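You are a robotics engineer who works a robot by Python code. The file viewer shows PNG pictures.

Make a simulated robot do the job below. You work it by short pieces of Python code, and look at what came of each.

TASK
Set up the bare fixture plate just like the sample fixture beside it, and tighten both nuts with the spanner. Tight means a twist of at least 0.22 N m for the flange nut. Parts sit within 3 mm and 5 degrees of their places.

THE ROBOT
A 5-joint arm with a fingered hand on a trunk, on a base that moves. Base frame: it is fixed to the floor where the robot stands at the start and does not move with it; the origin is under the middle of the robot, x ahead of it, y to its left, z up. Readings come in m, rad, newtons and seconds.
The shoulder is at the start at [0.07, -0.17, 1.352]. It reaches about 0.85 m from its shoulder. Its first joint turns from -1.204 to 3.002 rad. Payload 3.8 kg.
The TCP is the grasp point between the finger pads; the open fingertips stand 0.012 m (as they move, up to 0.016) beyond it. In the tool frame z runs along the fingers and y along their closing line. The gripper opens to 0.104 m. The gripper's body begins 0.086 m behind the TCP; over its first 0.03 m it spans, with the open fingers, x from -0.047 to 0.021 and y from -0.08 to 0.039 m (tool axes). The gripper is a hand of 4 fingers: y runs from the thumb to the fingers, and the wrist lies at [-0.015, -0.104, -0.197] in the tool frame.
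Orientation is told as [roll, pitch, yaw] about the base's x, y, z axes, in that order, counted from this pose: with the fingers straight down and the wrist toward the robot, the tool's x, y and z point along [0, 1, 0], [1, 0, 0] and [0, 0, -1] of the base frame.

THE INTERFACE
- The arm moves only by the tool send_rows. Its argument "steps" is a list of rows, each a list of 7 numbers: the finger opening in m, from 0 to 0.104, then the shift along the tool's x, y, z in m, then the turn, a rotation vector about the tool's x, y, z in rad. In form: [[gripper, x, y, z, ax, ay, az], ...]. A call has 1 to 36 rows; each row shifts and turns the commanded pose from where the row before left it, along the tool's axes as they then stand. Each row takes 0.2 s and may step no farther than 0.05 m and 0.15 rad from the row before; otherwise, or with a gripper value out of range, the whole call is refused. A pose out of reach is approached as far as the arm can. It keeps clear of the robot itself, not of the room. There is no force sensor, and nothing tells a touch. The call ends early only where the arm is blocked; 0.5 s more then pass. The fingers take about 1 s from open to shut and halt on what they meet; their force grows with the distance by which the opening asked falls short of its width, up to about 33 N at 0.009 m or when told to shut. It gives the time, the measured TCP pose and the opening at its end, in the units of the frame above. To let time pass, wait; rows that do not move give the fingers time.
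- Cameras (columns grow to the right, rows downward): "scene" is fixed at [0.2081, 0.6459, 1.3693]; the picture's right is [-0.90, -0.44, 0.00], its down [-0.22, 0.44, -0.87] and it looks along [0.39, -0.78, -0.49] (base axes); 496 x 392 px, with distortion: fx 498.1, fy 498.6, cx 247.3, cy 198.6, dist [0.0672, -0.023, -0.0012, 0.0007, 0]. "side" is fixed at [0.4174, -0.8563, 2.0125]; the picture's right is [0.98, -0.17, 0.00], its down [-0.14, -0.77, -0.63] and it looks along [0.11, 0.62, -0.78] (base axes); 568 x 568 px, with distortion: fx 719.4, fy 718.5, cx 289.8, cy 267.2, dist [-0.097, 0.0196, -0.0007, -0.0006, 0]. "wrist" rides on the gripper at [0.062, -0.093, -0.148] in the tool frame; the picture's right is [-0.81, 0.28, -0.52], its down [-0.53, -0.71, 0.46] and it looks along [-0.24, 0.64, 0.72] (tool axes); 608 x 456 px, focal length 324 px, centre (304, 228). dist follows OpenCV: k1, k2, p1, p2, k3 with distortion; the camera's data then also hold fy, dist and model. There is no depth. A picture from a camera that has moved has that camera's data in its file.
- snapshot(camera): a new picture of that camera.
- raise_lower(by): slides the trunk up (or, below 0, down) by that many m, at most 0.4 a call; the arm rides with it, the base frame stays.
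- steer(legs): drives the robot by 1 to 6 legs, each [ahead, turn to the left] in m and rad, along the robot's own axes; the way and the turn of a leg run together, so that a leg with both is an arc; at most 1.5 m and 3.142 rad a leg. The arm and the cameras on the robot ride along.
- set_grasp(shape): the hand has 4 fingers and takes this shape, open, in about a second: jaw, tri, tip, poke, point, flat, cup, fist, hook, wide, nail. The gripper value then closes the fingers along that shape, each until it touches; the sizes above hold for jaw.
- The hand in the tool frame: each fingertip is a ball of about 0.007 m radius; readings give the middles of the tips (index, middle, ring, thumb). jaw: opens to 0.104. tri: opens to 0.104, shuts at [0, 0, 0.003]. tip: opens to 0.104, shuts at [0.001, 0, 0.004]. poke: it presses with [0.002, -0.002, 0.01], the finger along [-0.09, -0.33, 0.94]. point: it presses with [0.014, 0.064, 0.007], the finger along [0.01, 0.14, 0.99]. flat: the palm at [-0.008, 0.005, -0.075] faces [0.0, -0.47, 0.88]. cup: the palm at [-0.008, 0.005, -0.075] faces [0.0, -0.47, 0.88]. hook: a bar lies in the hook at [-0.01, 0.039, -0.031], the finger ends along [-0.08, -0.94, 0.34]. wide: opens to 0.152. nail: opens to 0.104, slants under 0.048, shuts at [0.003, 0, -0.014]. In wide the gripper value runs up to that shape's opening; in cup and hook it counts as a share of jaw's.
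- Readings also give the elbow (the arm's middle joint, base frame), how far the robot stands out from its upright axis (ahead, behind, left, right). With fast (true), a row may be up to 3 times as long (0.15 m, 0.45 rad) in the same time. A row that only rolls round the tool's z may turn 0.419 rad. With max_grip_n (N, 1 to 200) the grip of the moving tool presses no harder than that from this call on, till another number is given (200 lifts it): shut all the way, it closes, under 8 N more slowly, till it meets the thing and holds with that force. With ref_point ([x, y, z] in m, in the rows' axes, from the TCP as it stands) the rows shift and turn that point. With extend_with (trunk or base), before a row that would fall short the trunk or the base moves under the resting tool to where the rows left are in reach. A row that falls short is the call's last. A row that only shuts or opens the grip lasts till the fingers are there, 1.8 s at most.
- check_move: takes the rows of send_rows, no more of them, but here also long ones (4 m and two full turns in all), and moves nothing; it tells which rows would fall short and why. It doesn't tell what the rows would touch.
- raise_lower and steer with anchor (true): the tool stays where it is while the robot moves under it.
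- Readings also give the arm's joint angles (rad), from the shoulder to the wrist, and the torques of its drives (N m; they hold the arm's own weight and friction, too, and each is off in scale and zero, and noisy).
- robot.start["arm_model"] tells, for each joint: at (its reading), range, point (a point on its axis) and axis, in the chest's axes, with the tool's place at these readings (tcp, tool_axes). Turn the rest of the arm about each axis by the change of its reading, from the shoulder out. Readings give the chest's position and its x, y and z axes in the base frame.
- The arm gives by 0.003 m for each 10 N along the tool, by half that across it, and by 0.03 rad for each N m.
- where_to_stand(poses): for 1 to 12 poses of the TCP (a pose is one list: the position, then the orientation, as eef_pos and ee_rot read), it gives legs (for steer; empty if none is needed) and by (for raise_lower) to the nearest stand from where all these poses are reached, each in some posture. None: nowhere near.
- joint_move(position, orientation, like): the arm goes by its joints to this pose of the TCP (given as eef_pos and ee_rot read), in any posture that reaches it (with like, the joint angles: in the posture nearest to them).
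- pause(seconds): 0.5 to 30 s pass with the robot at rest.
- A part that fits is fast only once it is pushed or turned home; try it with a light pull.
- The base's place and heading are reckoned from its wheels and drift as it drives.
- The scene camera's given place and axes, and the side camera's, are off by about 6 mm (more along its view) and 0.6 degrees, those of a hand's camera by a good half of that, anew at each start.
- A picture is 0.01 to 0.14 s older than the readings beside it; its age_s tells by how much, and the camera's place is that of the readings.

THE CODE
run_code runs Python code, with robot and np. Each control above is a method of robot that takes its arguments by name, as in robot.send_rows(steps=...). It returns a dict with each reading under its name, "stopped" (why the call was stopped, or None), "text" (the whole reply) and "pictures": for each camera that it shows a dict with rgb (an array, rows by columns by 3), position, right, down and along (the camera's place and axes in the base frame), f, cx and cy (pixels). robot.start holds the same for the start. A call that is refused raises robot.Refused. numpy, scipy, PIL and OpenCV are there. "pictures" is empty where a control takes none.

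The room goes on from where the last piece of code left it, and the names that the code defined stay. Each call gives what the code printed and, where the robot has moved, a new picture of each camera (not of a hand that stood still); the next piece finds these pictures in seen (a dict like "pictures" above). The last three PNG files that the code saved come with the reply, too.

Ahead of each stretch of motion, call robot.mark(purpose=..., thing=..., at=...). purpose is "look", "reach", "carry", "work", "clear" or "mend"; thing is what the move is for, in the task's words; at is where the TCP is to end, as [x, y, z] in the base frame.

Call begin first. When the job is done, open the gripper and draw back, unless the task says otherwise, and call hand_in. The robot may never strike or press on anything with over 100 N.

Request:
begin()

```text
The code runs in /workdir/runs/start0.
time: 0.0
eef_pos: [0.5126, -0.5218, 1.0275]
ee_rot: [0.0, 0.001, -0.001]
opening: 0.1036
shape: jaw
fingertips: [[0.0054, 0.058, 0.003], [-0.0115, 0.0593, 0.0039], [-0.0276, 0.0595, -0.0005], [-0.0013, -0.0592, 0.0024]]
joint angles: [-0.925, 2.058, 0.0, 1.41, 0.0, 0.161, 2.058]
joint torques: [10.67, 8.55, 0.02, -2.81, 0.09, -0.31, 0.06]
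elbow: [0.2167, -0.4697, 1.4245]
trunk travel left (down, up): [-0.805, 0.135]
robot x, y, heading: [-0.0017, 0.0011, -0.003]
stands out: [0.589, 0.272, 0.309, 0.587]
chest position: [-0.001, -0.0008, 1.3523]
chest axes: [[1.0, 0.0, 0.0], [0.0, 1.0, 0.0003], [0.0, -0.0003, 1.0]]
at 0 s; pictures: scene, wrist, side
```

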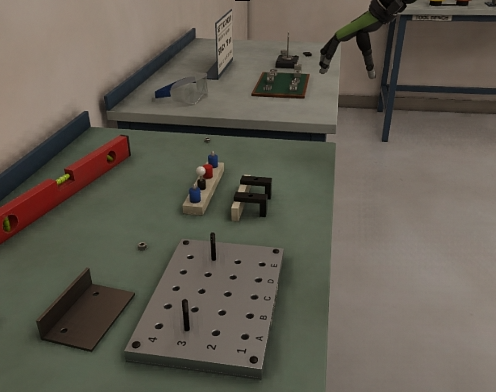

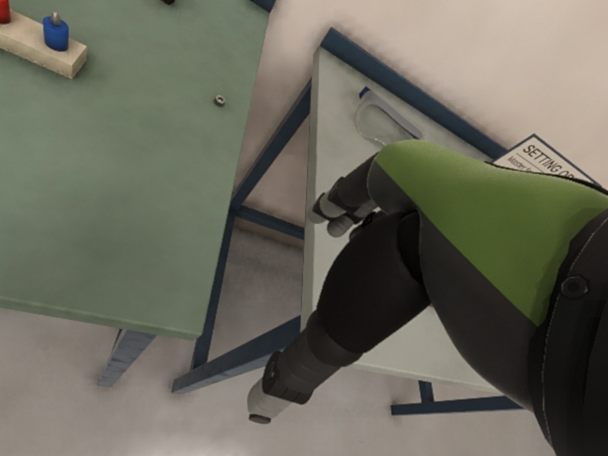

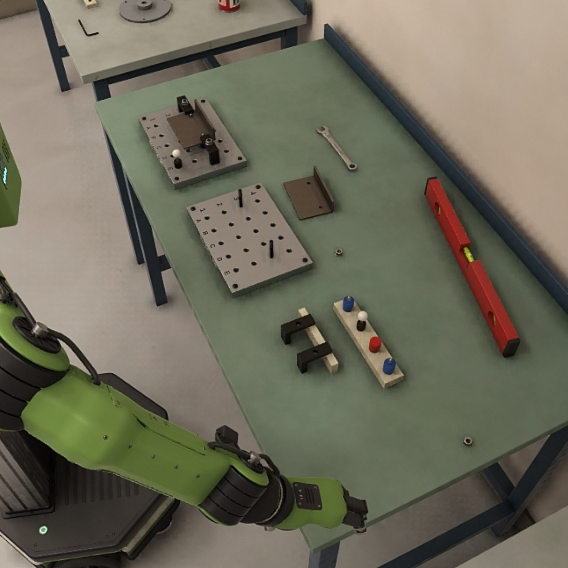

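```python
import numpy as np, cv2, json
from PIL import Image
S=robot.start
print(S.keys())
print(S['text'])
for k,v in S['pictures'].items():
    print(k,{a:(b if a!='rgb' else b.shape) for a,b in v.items()})
print(S['arm_model'])
def crop(p,x0,y0,x1,y1,s,name):
    im=Image.fromarray(np.asarray(p['rgb']).astype(np.uint8)).crop((x0,y0,x1,y1)).resize(((x1-x0)*s,(y1-y0)*s),Image.BICUBIC)
    im.save(name)
P=S['pictures']
crop(P['side'],125,80,265,200,7,'a.png')
crop(P['side'],170,110,420,400,4,'b.png')
crop(P['scene'],20,120,320,392,4,'c.png')
```

```text
dict_keys(['stopped', 'text', 'time', 'eef_pos', 'ee_rot', 'opening', 'shape', 'fingertips', 'joint angles', 'joint torques', 'elbow', 'trunk travel left (down, up)', 'robot x, y, heading', 'stands out', 'chest position', 'chest axes', 'pictures', 'arm_model'])
time: 0.0
eef_pos: [0.5126, -0.5218, 1.0275]
ee_rot: [0.0, 0.001, -0.001]
opening: 0.1036
shape: jaw
fingertips: [[0.0054, 0.058, 0.003], [-0.0115, 0.0593, 0.0039], [-0.0276, 0.0595, -0.0005], [-0.0013, -0.0592, 0.0024]]
joint angles: [-0.925, 2.058, 0.0, 1.41, 0.0, 0.161, 2.058]
joint torques: [10.67, 8.55, 0.02, -2.81, 0.09, -0.31, 0.06]
elbow: [0.2167, -0.4697, 1.4245]
trunk travel left (down, up): [-0.805, 0.135]
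robot x, y, heading: [-0.0017, 0.0011, -0.003]
stands out: [0.589, 0.272, 0.309, 0.587]
chest position: [-0.001, -0.0008, 1.3523]
chest axes: [[1.0, 0.0, 0.0], [0.0, 1.0, 0.0003], [0.0, -0.0003, 1.0]]
scene {'position': array([0.2081, 0.6459, 1.3693]), 'right': array([-0.8962, -0.4437,  0.    ]), 'down': array([-0.2175,  0.4393, -0.8716]), 'along': array([ 0.3868, -0.7811, -0.4902]), 'f': 498.1, 'cx': 247.3, 'cy': 198.6, 'fy': 498.6, 'dist': array([ 0.0672, -0.023 , -0.0012,  0.0007,  0.    ]), 'model': 'radial', 'age_s': 0.066, 'rgb': (392, 496, 3)}
wrist {'position': array([ 0.4198, -0.4575,  1.1753]), 'right': array([ 0.2752, -0.8104,  0.5173]), 'down': array([-0.7139, -0.5326, -0.4546]), 'along': array([ 0.6439, -0.2442, -0.7251]), 'f': 323.7, 'cx': 304.0, 'cy': 228.0, 'age_s': 0.028, 'rgb': (456, 608, 3)}
side {'position': array([ 0.4174, -0.8563,  2.0125]), 'right': array([ 0.9847, -0.1741,  0.    ]), 'down': array([-0.1358, -0.7679, -0.626 ]), 'along': array([ 0.109 ,  0.6164, -0.7799]), 'f': 719.4, 'cx': 289.8, 'cy': 267.2, 'fy': 718.5, 'dist': array([-0.097 ,  0.0196, -0.0007, -0.0006,  0.    ]), 'model': 'radial', 'age_s': 0.055, 'rgb': (568, 568, 3)}
{'at': [-0.92502, 2.05809, 0.0, 1.40953, 0.0, 0.16127, 2.05809], 'range': [[-1.15192, 2.96706], [-0.40143, 2.56563], [0.0, 0.0], [0.03491, 2.51327], [0.0, 0.0], [-2.00713, 2.00713], [-3.00197, 3.00197]], 'point': [[0.0699, -0.1, 0.0001], [0.0699, -0.1692, 0.0001], [0.108, -0.2592, 0.0288], [0.2147, -0.4692, 0.0722], [0.2821, -0.5079, 0.0169], [0.4082, -0.5353, -0.1264], [0.4413, -0.5353, -0.1703]], 'axis': [[0.0, -1.0, 0.0003], [-0.6019, 0.0002, 0.7986], [0.0, 0.0, 0.0], [0.7057, 0.4683, 0.5317], [0.0, 0.0, 0.0], [0.7057, 0.4683, 0.5317], [0.6018, -0.0002, -0.7986]], 'slides': [False, False, False, False, False, False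, False], 'tcp': [0.5127, -0.5203, -0.3236], 'tool_axes': [[0.0, 1.0, -0.0002], [1.0, 0.0, 0.0], [0.0, -0.0002, -1.0]]}
at 0 s; pictures: a.png, b.png, c.png
```

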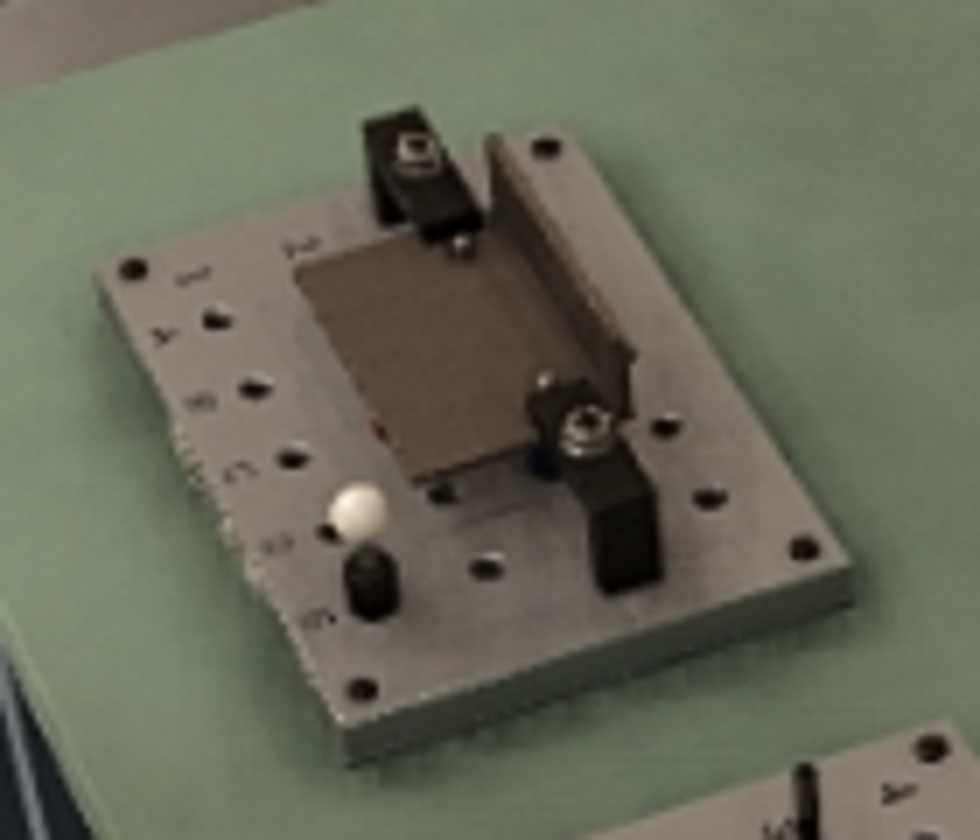

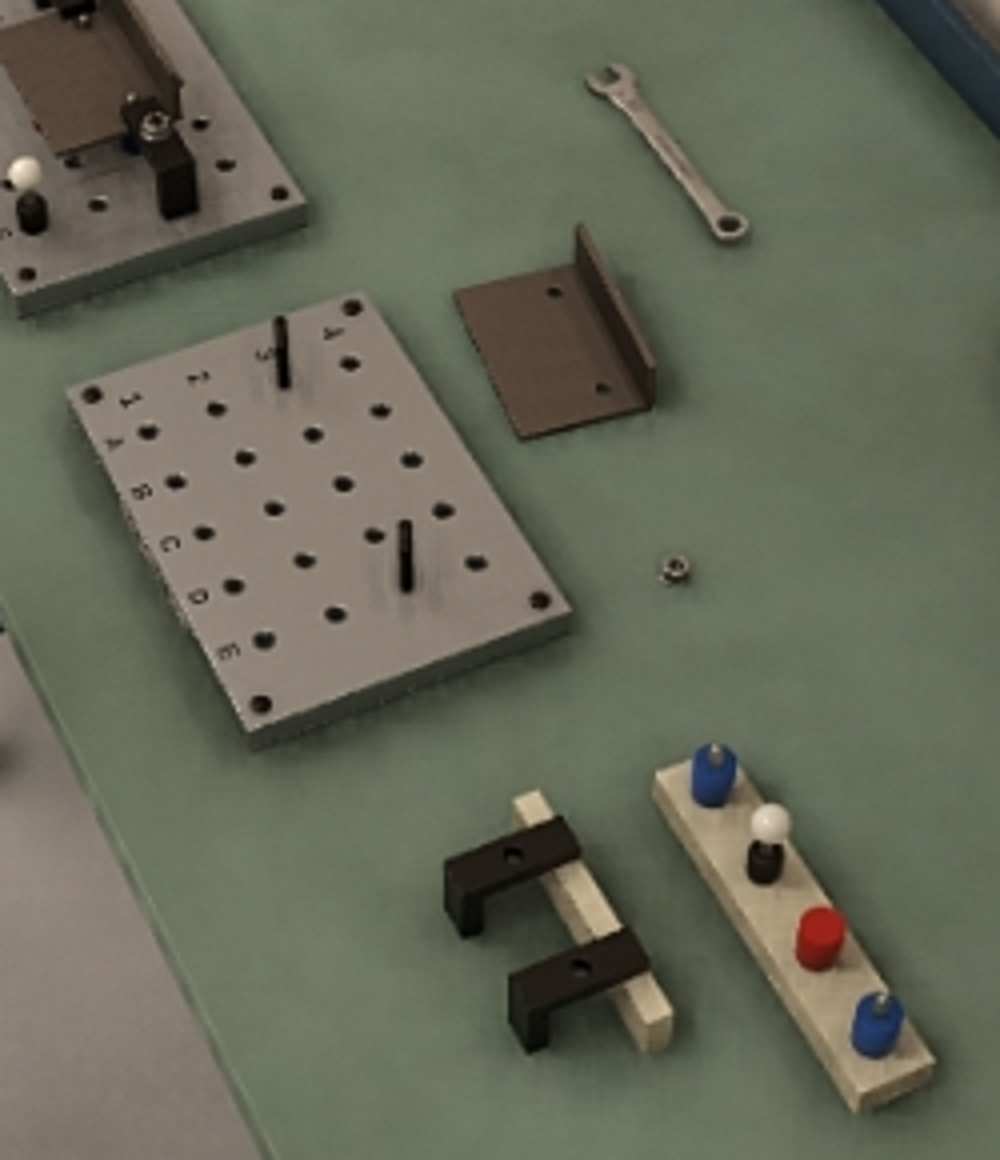

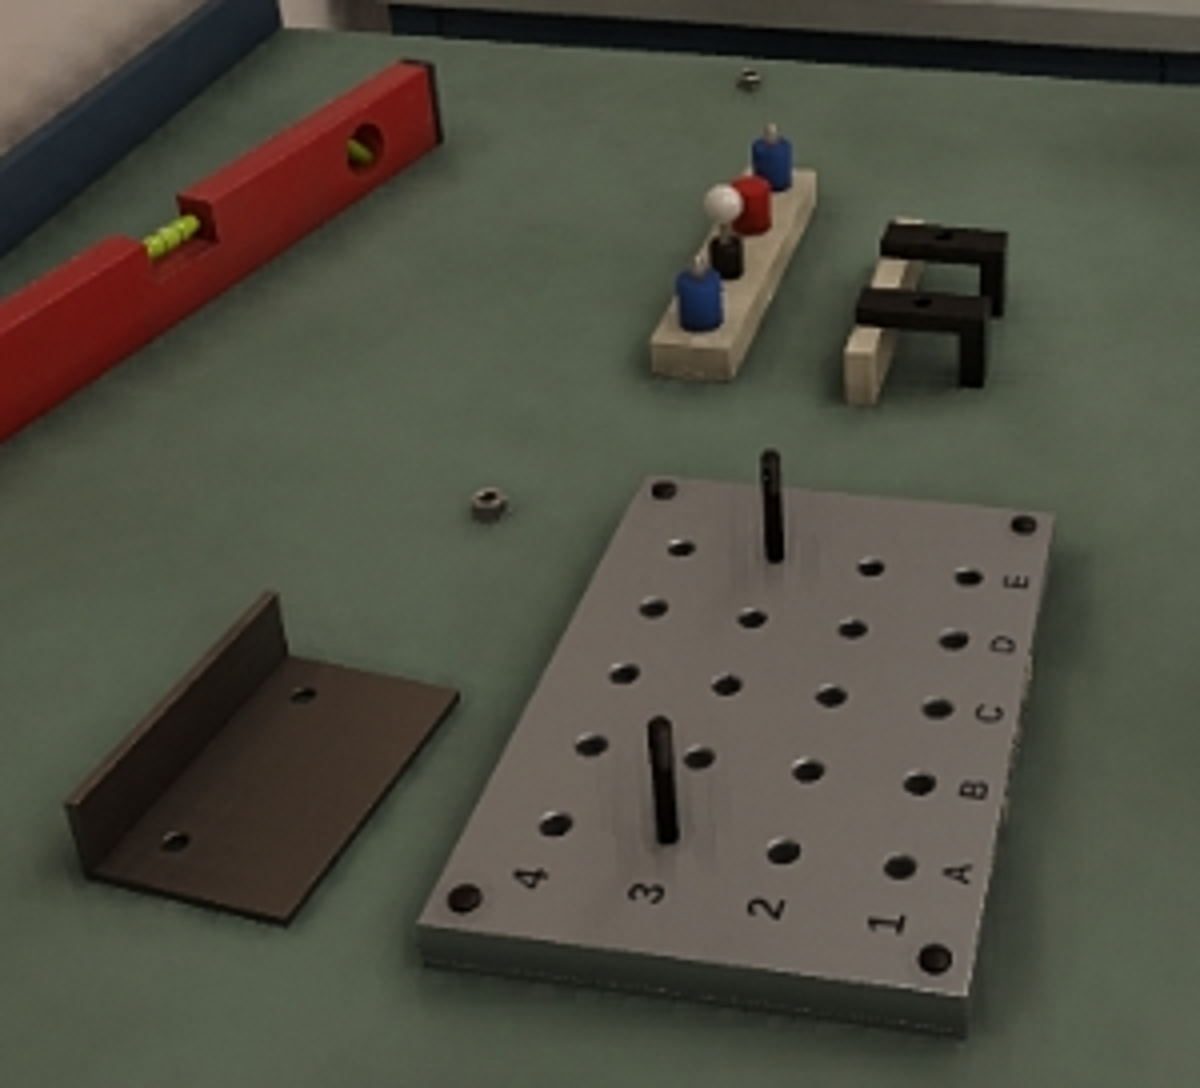

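```python
snaps={}
for c in ['scene','side','wrist']:
    L=[]
    for i in range(6):
        r=robot.snapshot(camera=c)
        L.append(np.asarray(r['pictures'][c]['rgb']).astype(float))
    print(c,np.abs(L[0]-L[1]).mean(), r['time'] if 'time' in r else r.keys())
    p=dict(r['pictures'][c]); p['rgb']=np.mean(L,0); snaps[c]=p
crop(snaps['scene'],195,0,255,90,10,'a.png')
crop(snaps['wrist'],470,120,608,210,7,'b.png')
crop(snaps['side'],0,0,568,568,2,'c.png')
```

```text
scene 0.8003912250384024 dict_keys(['stopped', 'text', 'taken', 'pictures'])
side 0.8097971632612577 dict_keys(['stopped', 'text', 'taken', 'pictures'])
wrist 3.0921305113111726 dict_keys(['stopped', 'text', 'taken', 'pictures'])
at 0 s; pictures: a.png, b.png, c.png
```

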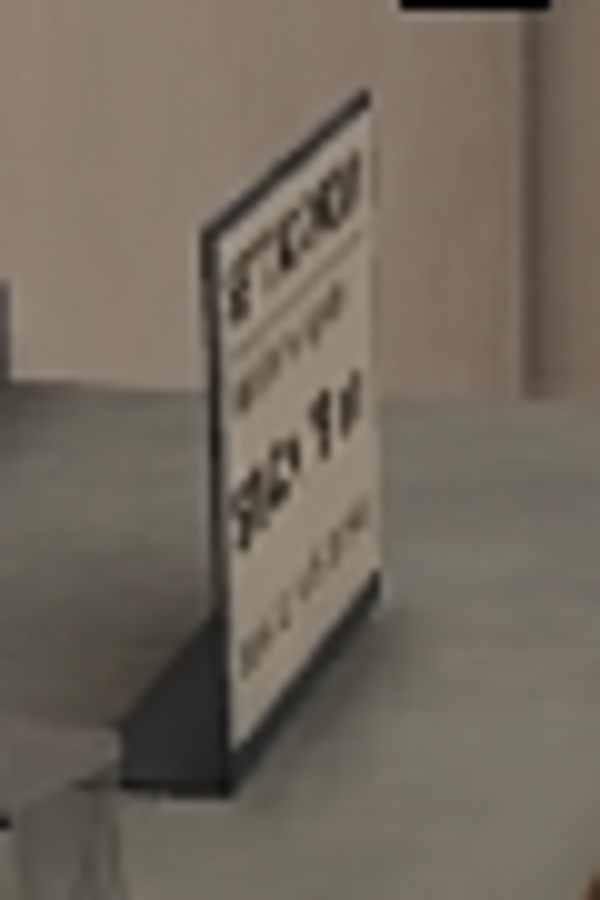

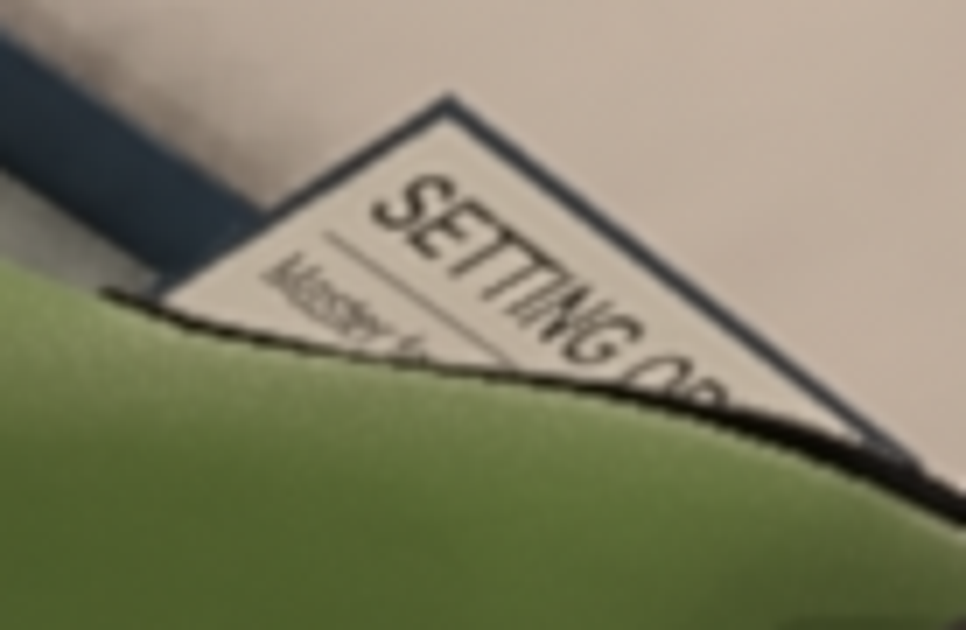

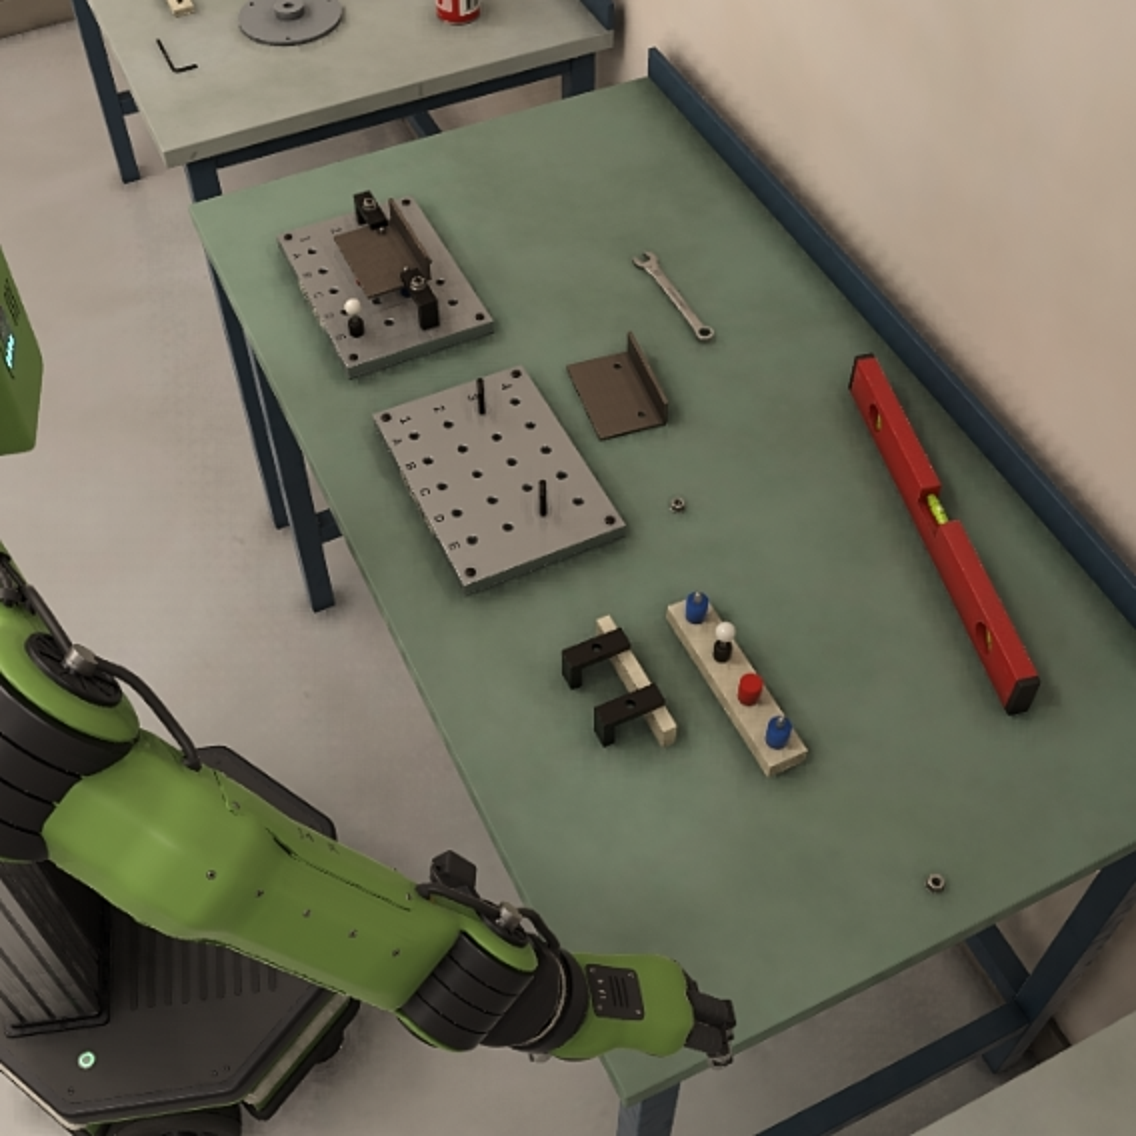

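```python
from scipy.spatial.transform import Rotation as Rot
from scipy.optimize import least_squares
from PIL import ImageDraw
np.set_printoptions(precision=4,suppress=True,linewidth=150)
def avg(c,n=8):
    L=[]
    for i in range(n):
        r=robot.snapshot(camera=c); L.append(np.asarray(r['pictures'][c]['rgb']).astype(float))
    p=dict(r['pictures'][c]); p['rgb']=np.mean(L,0); return p
for c in ['scene','side','wrist']: snaps[c]=avg(c,12)
S0=dict(snaps)
def camR(p):
    R=np.array([p['right'],p['down'],p['along']],float).T
    u,s,vt=np.linalg.svd(R); return u@vt
def proj(p,X):
    X=np.atleast_2d(np.array(X,float)); Y=(X-np.array(p['position']))@camR(p)
    x=Y[:,0]/Y[:,2]; y=Y[:,1]/Y[:,2]
    if 'dist' in p:
        k1,k2,p1,p2,k3=p['dist']; r2=x*x+y*y; d=1+k1*r2+k2*r2*r2+k3*r2**3
        x,y=x*d+2*p1*x*y+p2*(r2+2*x*x), y*d+p1*(r2+2*y*y)+2*p2*x*y
    return np.stack([p['f']*x+p['cx'],p.get('fy',p['f'])*y+p['cy']],1)
def ray(p,uv):
    uv=np.atleast_2d(np.array(uv,float))
    K=np.array([[p['f'],0,p['cx']],[0,p.get('fy',p['f']),p['cy']],[0,0,1]])
    n=cv2.undistortPoints(uv.reshape(-1,1,2),K,np.array(p.get('dist',np.zeros(5)),float)).reshape(-1,2)
    d=np.c_[n,np.ones(len(n))]@camR(p).T
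    return d/np.linalg.norm(d,axis=1,keepdims=True)
def onz(p,uv,z):
    d=ray(p,uv); o=np.array(p['position']); return o+d*((z-o[2])/d[:,2])[:,None]
def tri(obs):
    A=np.zeros((3,3));b=np.zeros(3)
    for p,uv in obs:
        d=ray(p,uv)[0]; M=np.eye(3)-np.outer(d,d); A+=M;b+=M@np.array(p['position'])
    X=np.linalg.solve(A,b); return X,[ (proj(p,X)[0]-np.array(uv)).round(2) for p,uv in obs]
def zoom(p,x0,y0,x1,y1,s,name=None,pts=None,lines=None,gamma=1.0,tick=10,gain=1.0):
    # pixel centre (u,v) is shown at ((u-x0+.5)*s,(v-y0+.5)*s)
    a=np.clip(np.asarray(p['rgb']).astype(float)*gain,0,255)
    a=255*(a/255)**gamma
    M=np.array([[1/s,0,x0-0.5+0.5/s],[0,1/s,y0-0.5+0.5/s]])
    b=cv2.warpAffine(a.astype(np.float32),M,(int((x1-x0)*s),int((y1-y0)*s)),flags=cv2.INTER_CUBIC|cv2.WARP_INVERSE_MAP)
    im=Image.fromarray(np.clip(b,0,255).astype(np.uint8)); d=ImageDraw.Draw(im)
    T=lambda u,v:((u-x0+.5)*s,(v-y0+.5)*s)
    if tick:
        for u in range((x0//tick+1)*tick,x1,tick):
            X,_=T(u,0); d.line([X,0,X,8],fill='yellow'); d.text((X+2,8),str(u),fill='yellow')
        for v in range((y0//tick+1)*tick,y1,tick):
            _,Y=T(0,v); d.line([0,Y,8,Y],fill='yellow'); d.text((10,Y-5),str(v),fill='yellow')
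    if pts is not None:
        for u,v in pts:
            X,Y=T(u,v); d.line([X-4,Y,X+4,Y],fill='cyan'); d.line([X,Y-4,X,Y+4],fill='cyan')
    if lines is not None:
        for L in lines: d.line([T(u,v) for u,v in L],fill='cyan')
    if name: im.save(name)
    return im
def tile(ims,name,cols=None):
    cols=cols or len(ims); w=max(i.width for i in ims); h=max(i.height for i in ims); rows=-(-len(ims)//cols)
    o=Image.new('RGB',(w*cols,h*rows))
    for k,i in enumerate(ims): o.paste(i,((k%cols)*w,(k//cols)*h))
    o.save(name)
tile([zoom(S0['side'],327,240,351,264,16),zoom(S0['side'],455,429,479,453,16),zoom(S0['side'],196,129,220,153,16),zoom(S0['scene'],130,234,154,258,16),zoom(S0['scene'],195,128,219,152,16),zoom(S0['wrist'],208,88,232,112,16)],'a.png',3)
zoom(S0['side'],305,115,370,180,14,'b.png')
zoom(S0['wrist'],0,0,250,130,5,'c.png',tick=20)
```

```text
at 0 s; pictures: a.png, b.png, c.png
```

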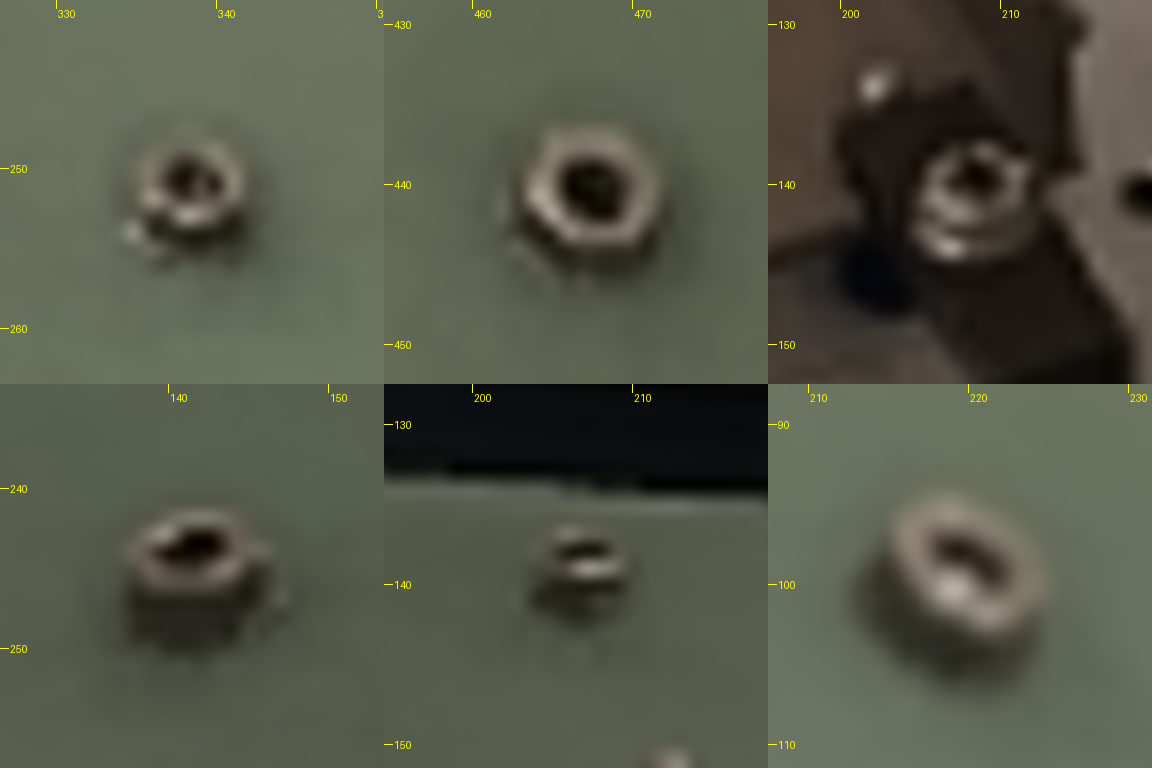

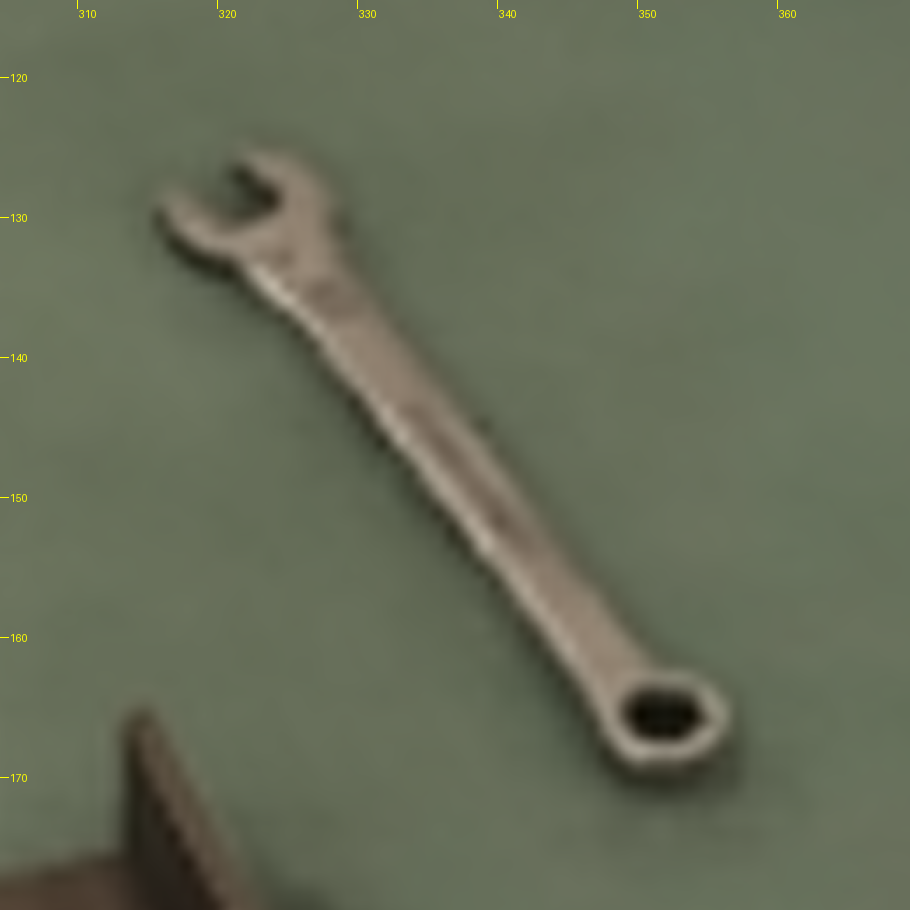

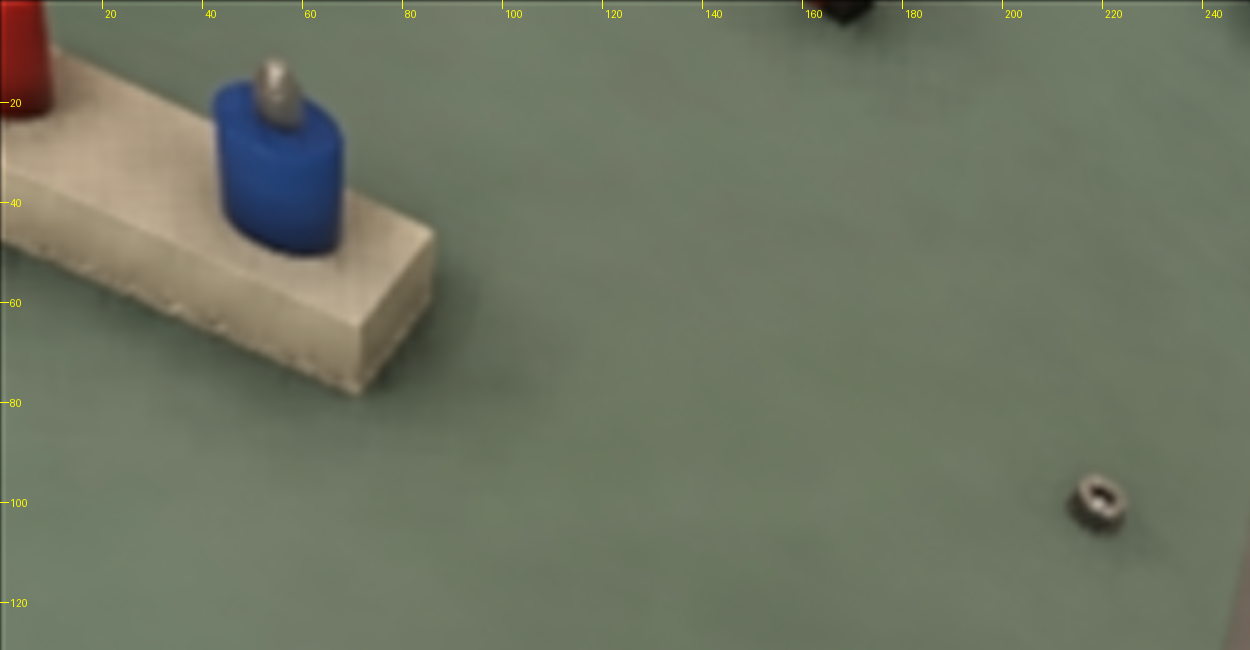

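```python
def dark_c(p,uv,r=5,it=3):
    g=np.asarray(p['rgb']).astype(float).mean(2); u,v=uv
    for _ in range(it):
        yy,xx=np.mgrid[int(round(v))-r-1:int(round(v))+r+2,int(round(u))-r-1:int(round(u))+r+2]
        a=g[yy,xx]; d=np.hypot(xx-u,yy-v)
        bg=np.median(a[(d>r-0.5)&(d<r+1.5)])
        w=np.clip(bg*0.8-a,0,None)*(d<=r)
        u=(w*xx).sum()/w.sum(); v=(w*yy).sum()/w.sum()
    return np.array([u,v])
# rough from crops
sideh={'A1':(148,432),'A2':(216,409),'A4':(349,363),'B1':(175,482),'B2':(245,458),'B3':(313,434),'B4':(380,411),'C1':(204,533),'C2':(274,508),'C3':(343,484),'C4':(411,460),'D1':(233,586),'D2':(304,560),'D3':(374,535),'D4':(443,511),'E1':(263,640),'E2':(335,614),'E4':(476,563),'c1':(92,395),'c2':(352,307),'c3':(540,600),'c4':(261,704)}
sceneh={'A1':(900,867),'A2':(783,851),'A4':(555,824),'B1':(919,783),'B2':(808,770),'B3':(699,757),'B4':(591,745),'C1':(937,708),'C2':(831,696),'C3':(726,685),'C4':(624,673),'D1':(953,640),'D2':(852,629),'D3':(752,618),'D4':(653,608),'E1':(968,577),'E2':(871,567),'E4':(681,548),'c1':(934,958),'c2':(464,897),'c3':(663,490),'c4':(1023,524)}
H={'side':{k:dark_c(S0['side'],(170+u/4-.5,110+v/4-.5),4) for k,(u,v) in sideh.items()},
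   'scene':{k:dark_c(S0['scene'],(20+u/4-.5,120+v/4-.5),5) for k,(u,v) in sceneh.items()}}
for k in sideh:
    X,e=tri([(S0['side'],H['side'][k]),(S0['scene'],H['scene'][k])]); print(k,X,e)
zoom(S0['side'],180,175,320,300,8,'a.png',pts=H['side'].values())
zoom(S0['scene'],115,220,295,385,6,'b.png',pts=H['scene'].values())
```

```text
A1 [0.427  0.2051 0.8799] [array([ 1.32, -0.65]), array([2.23, 0.76])]
A2 [0.465  0.2163 0.8797] [array([ 1.33, -0.74]), array([2.29, 0.83])]
A4 [0.5415 0.2389 0.8788] [array([ 1.42, -0.99]), array([2.58, 1.03])]
B1 [0.438  0.1669 0.8803] [array([ 1.5 , -0.74]), array([2.39, 0.8 ])]
B2 [0.4762 0.1782 0.8799] [array([ 1.51, -0.84]), array([2.44, 0.88])]
B3 [0.5145 0.1894 0.8794] [array([ 1.54, -0.97]), array([2.54, 0.97])]
B4 [0.5527 0.2007 0.8792] [array([ 1.52, -1.06]), array([2.58, 1.04])]
C1 [0.449  0.1286 0.8807] [array([ 1.65, -0.82]), array([2.47, 0.82])]
C2 [0.4872 0.1398 0.8803] [array([ 1.75, -0.99]), array([2.66, 0.95])]
C3 [0.5254 0.1512 0.8798] [array([ 1.7 , -1.07]), array([2.63, 1.01])]
C4 [0.5637 0.1623 0.8795] [array([ 1.65, -1.14]), array([2.62, 1.06])]
D1 [0.4601 0.0903 0.881 ] [array([ 1.78, -0.89]), array([2.5 , 0.83])]
D2 [0.4982 0.1015 0.8808] [array([ 1.88, -1.06]), array([2.69, 0.96])]
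D3 [0.5364 0.1129 0.8802] [array([ 1.9, -1.2]), array([2.78, 1.06])]
D4 [0.5746 0.1241 0.8799] [array([ 1.92, -1.33]), array([2.87, 1.16])]
E1 [0.4712 0.0521 0.8816] [array([ 1.99, -1.01]), array([2.66, 0.87])]
E2 [0.5093 0.0636 0.8809] [array([ 2.08, -1.18]), array([2.81, 1.  ])]
E4 [0.5856 0.0858 0.8802] [array([ 2.01, -1.39]), array([2.84, 1.15])]
c1 [0.3997 0.2365 0.8812] [array([ 1.14, -0.52]), array([2.05, 0.68])]
c2 [0.5488 0.2804 0.8797] [array([ 1.27, -0.94]), array([2.51, 1.01])]
c3 [0.6139 0.055  0.8817] [array([ 2.25, -1.62]), array([3.04, 1.28])]
c4 [0.4651 0.0109 0.8834] [array([ 2.19, -1.07]), array([2.75, 0.86])]
at 0 s; pictures: a.png, b.png
```

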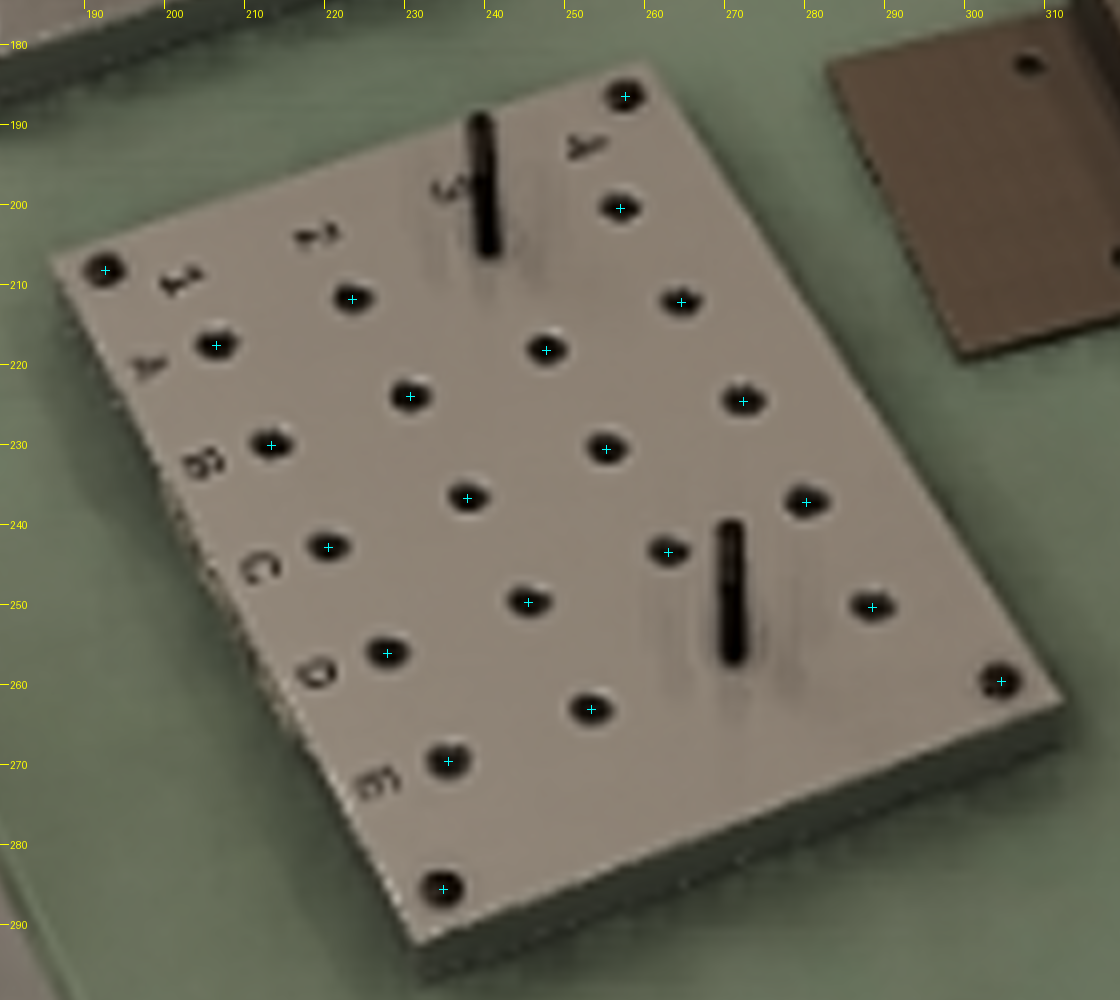

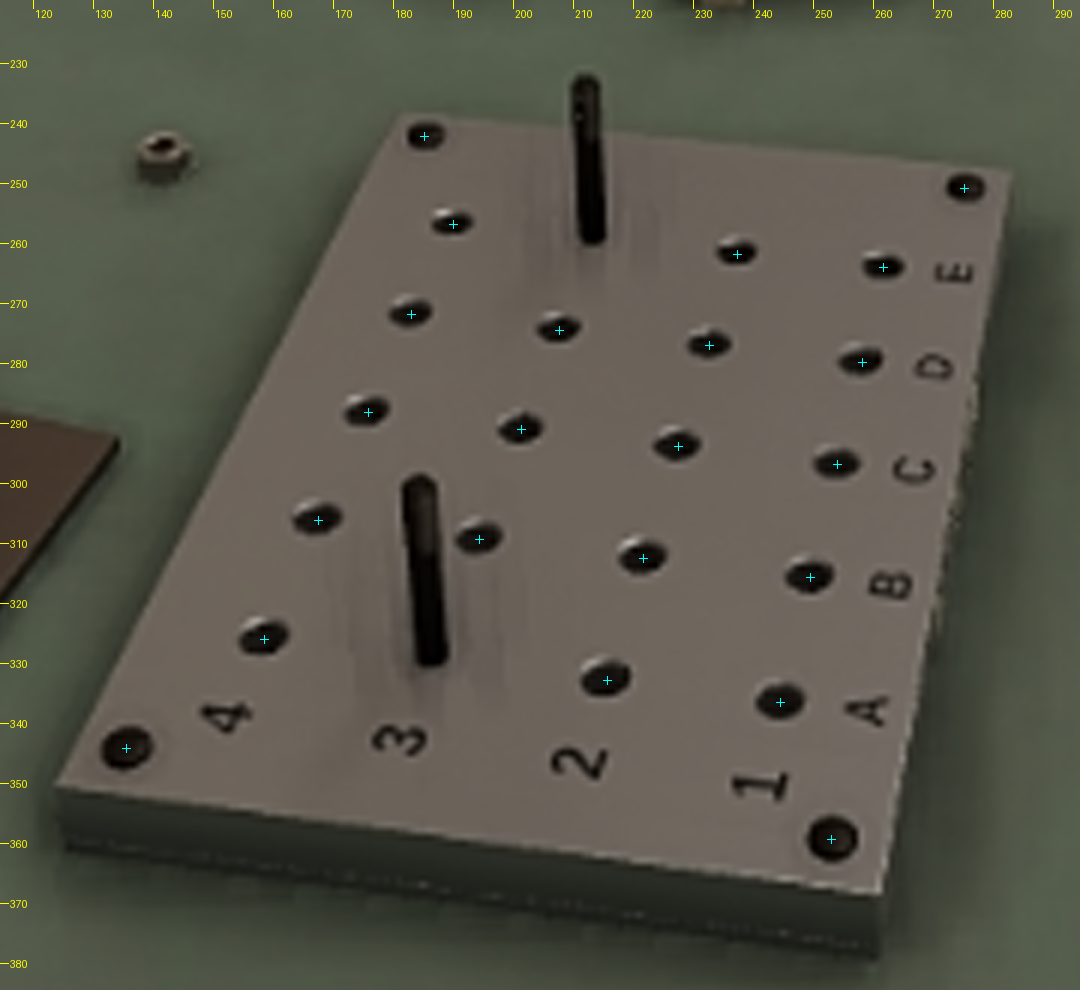

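```python
zoom(S0['side'],272,288,412,395,9,'a.png',gamma=0.7)
zoom(S0['scene'],175,140,280,228,11,'b.png',gamma=0.7)
tile([zoom(S0['scene'],310,10,390,90,8,gamma=0.7),zoom(S0['side'],310,470,390,550,8,gamma=0.7)],'c.png')
```

```text
at 0 s; pictures: a.png, b.png, c.png
```

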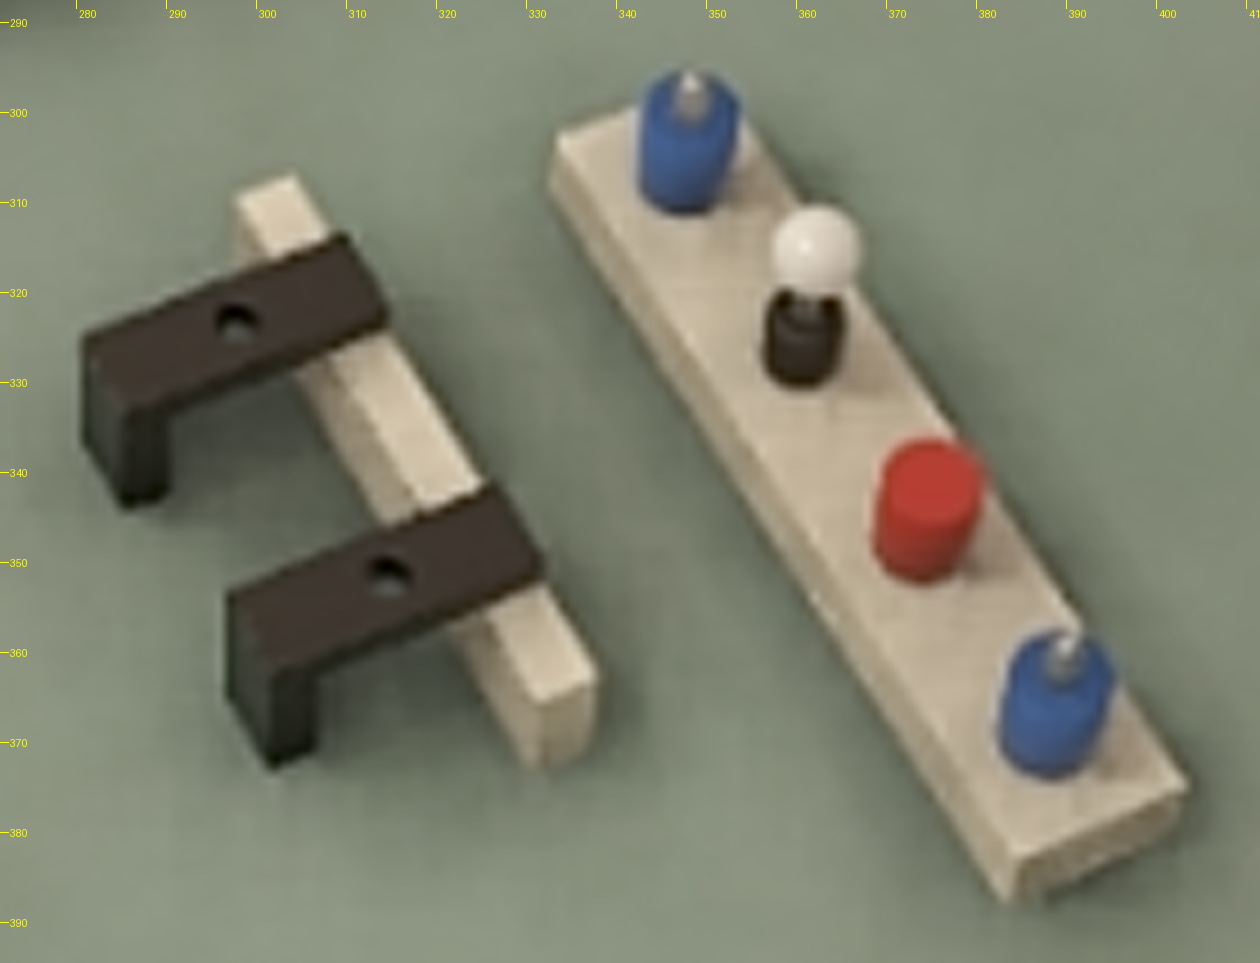

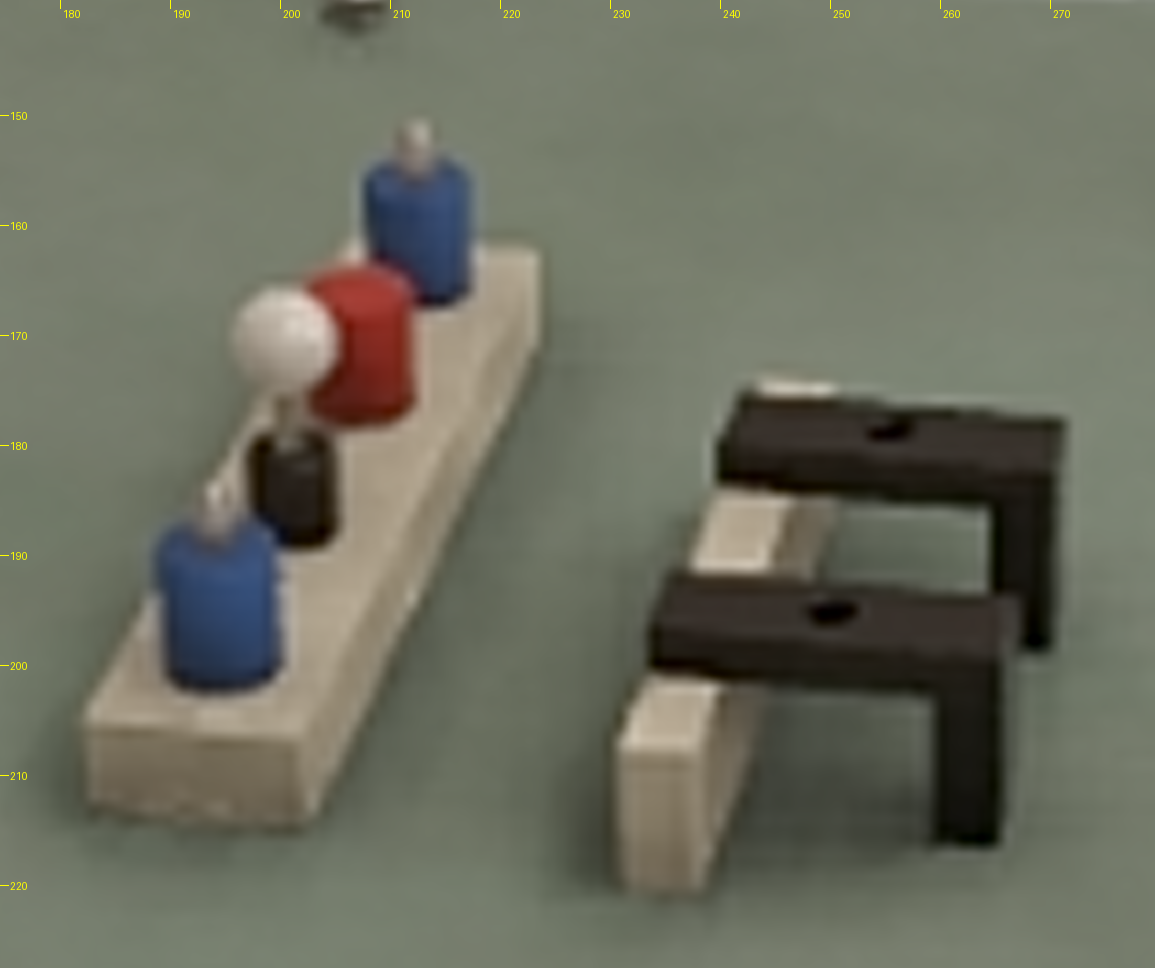

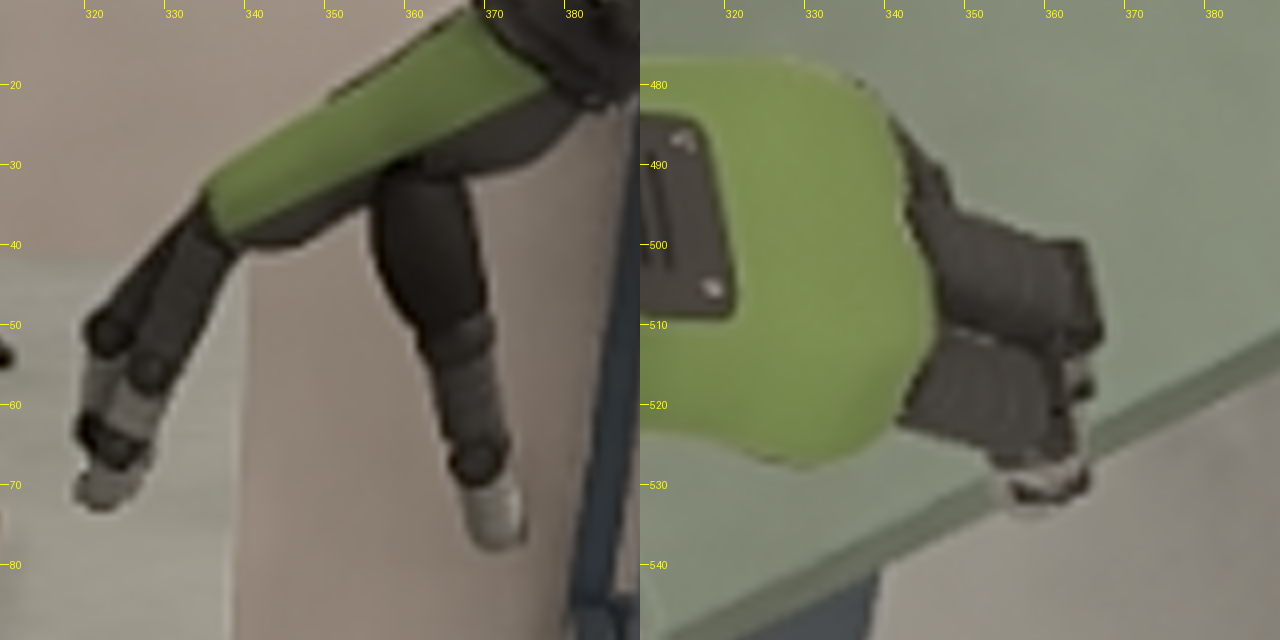

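```python
zoom(S0['side'],135,88,252,192,10,'a.png',gamma=0.6)
zoom(S0['side'],275,158,345,226,12,'b.png',gamma=0.7)
zoom(S0['scene'],30,260,142,356,9,'c.png',gamma=0.6)
```

```text
at 0 s; pictures: a.png, b.png, c.png
```

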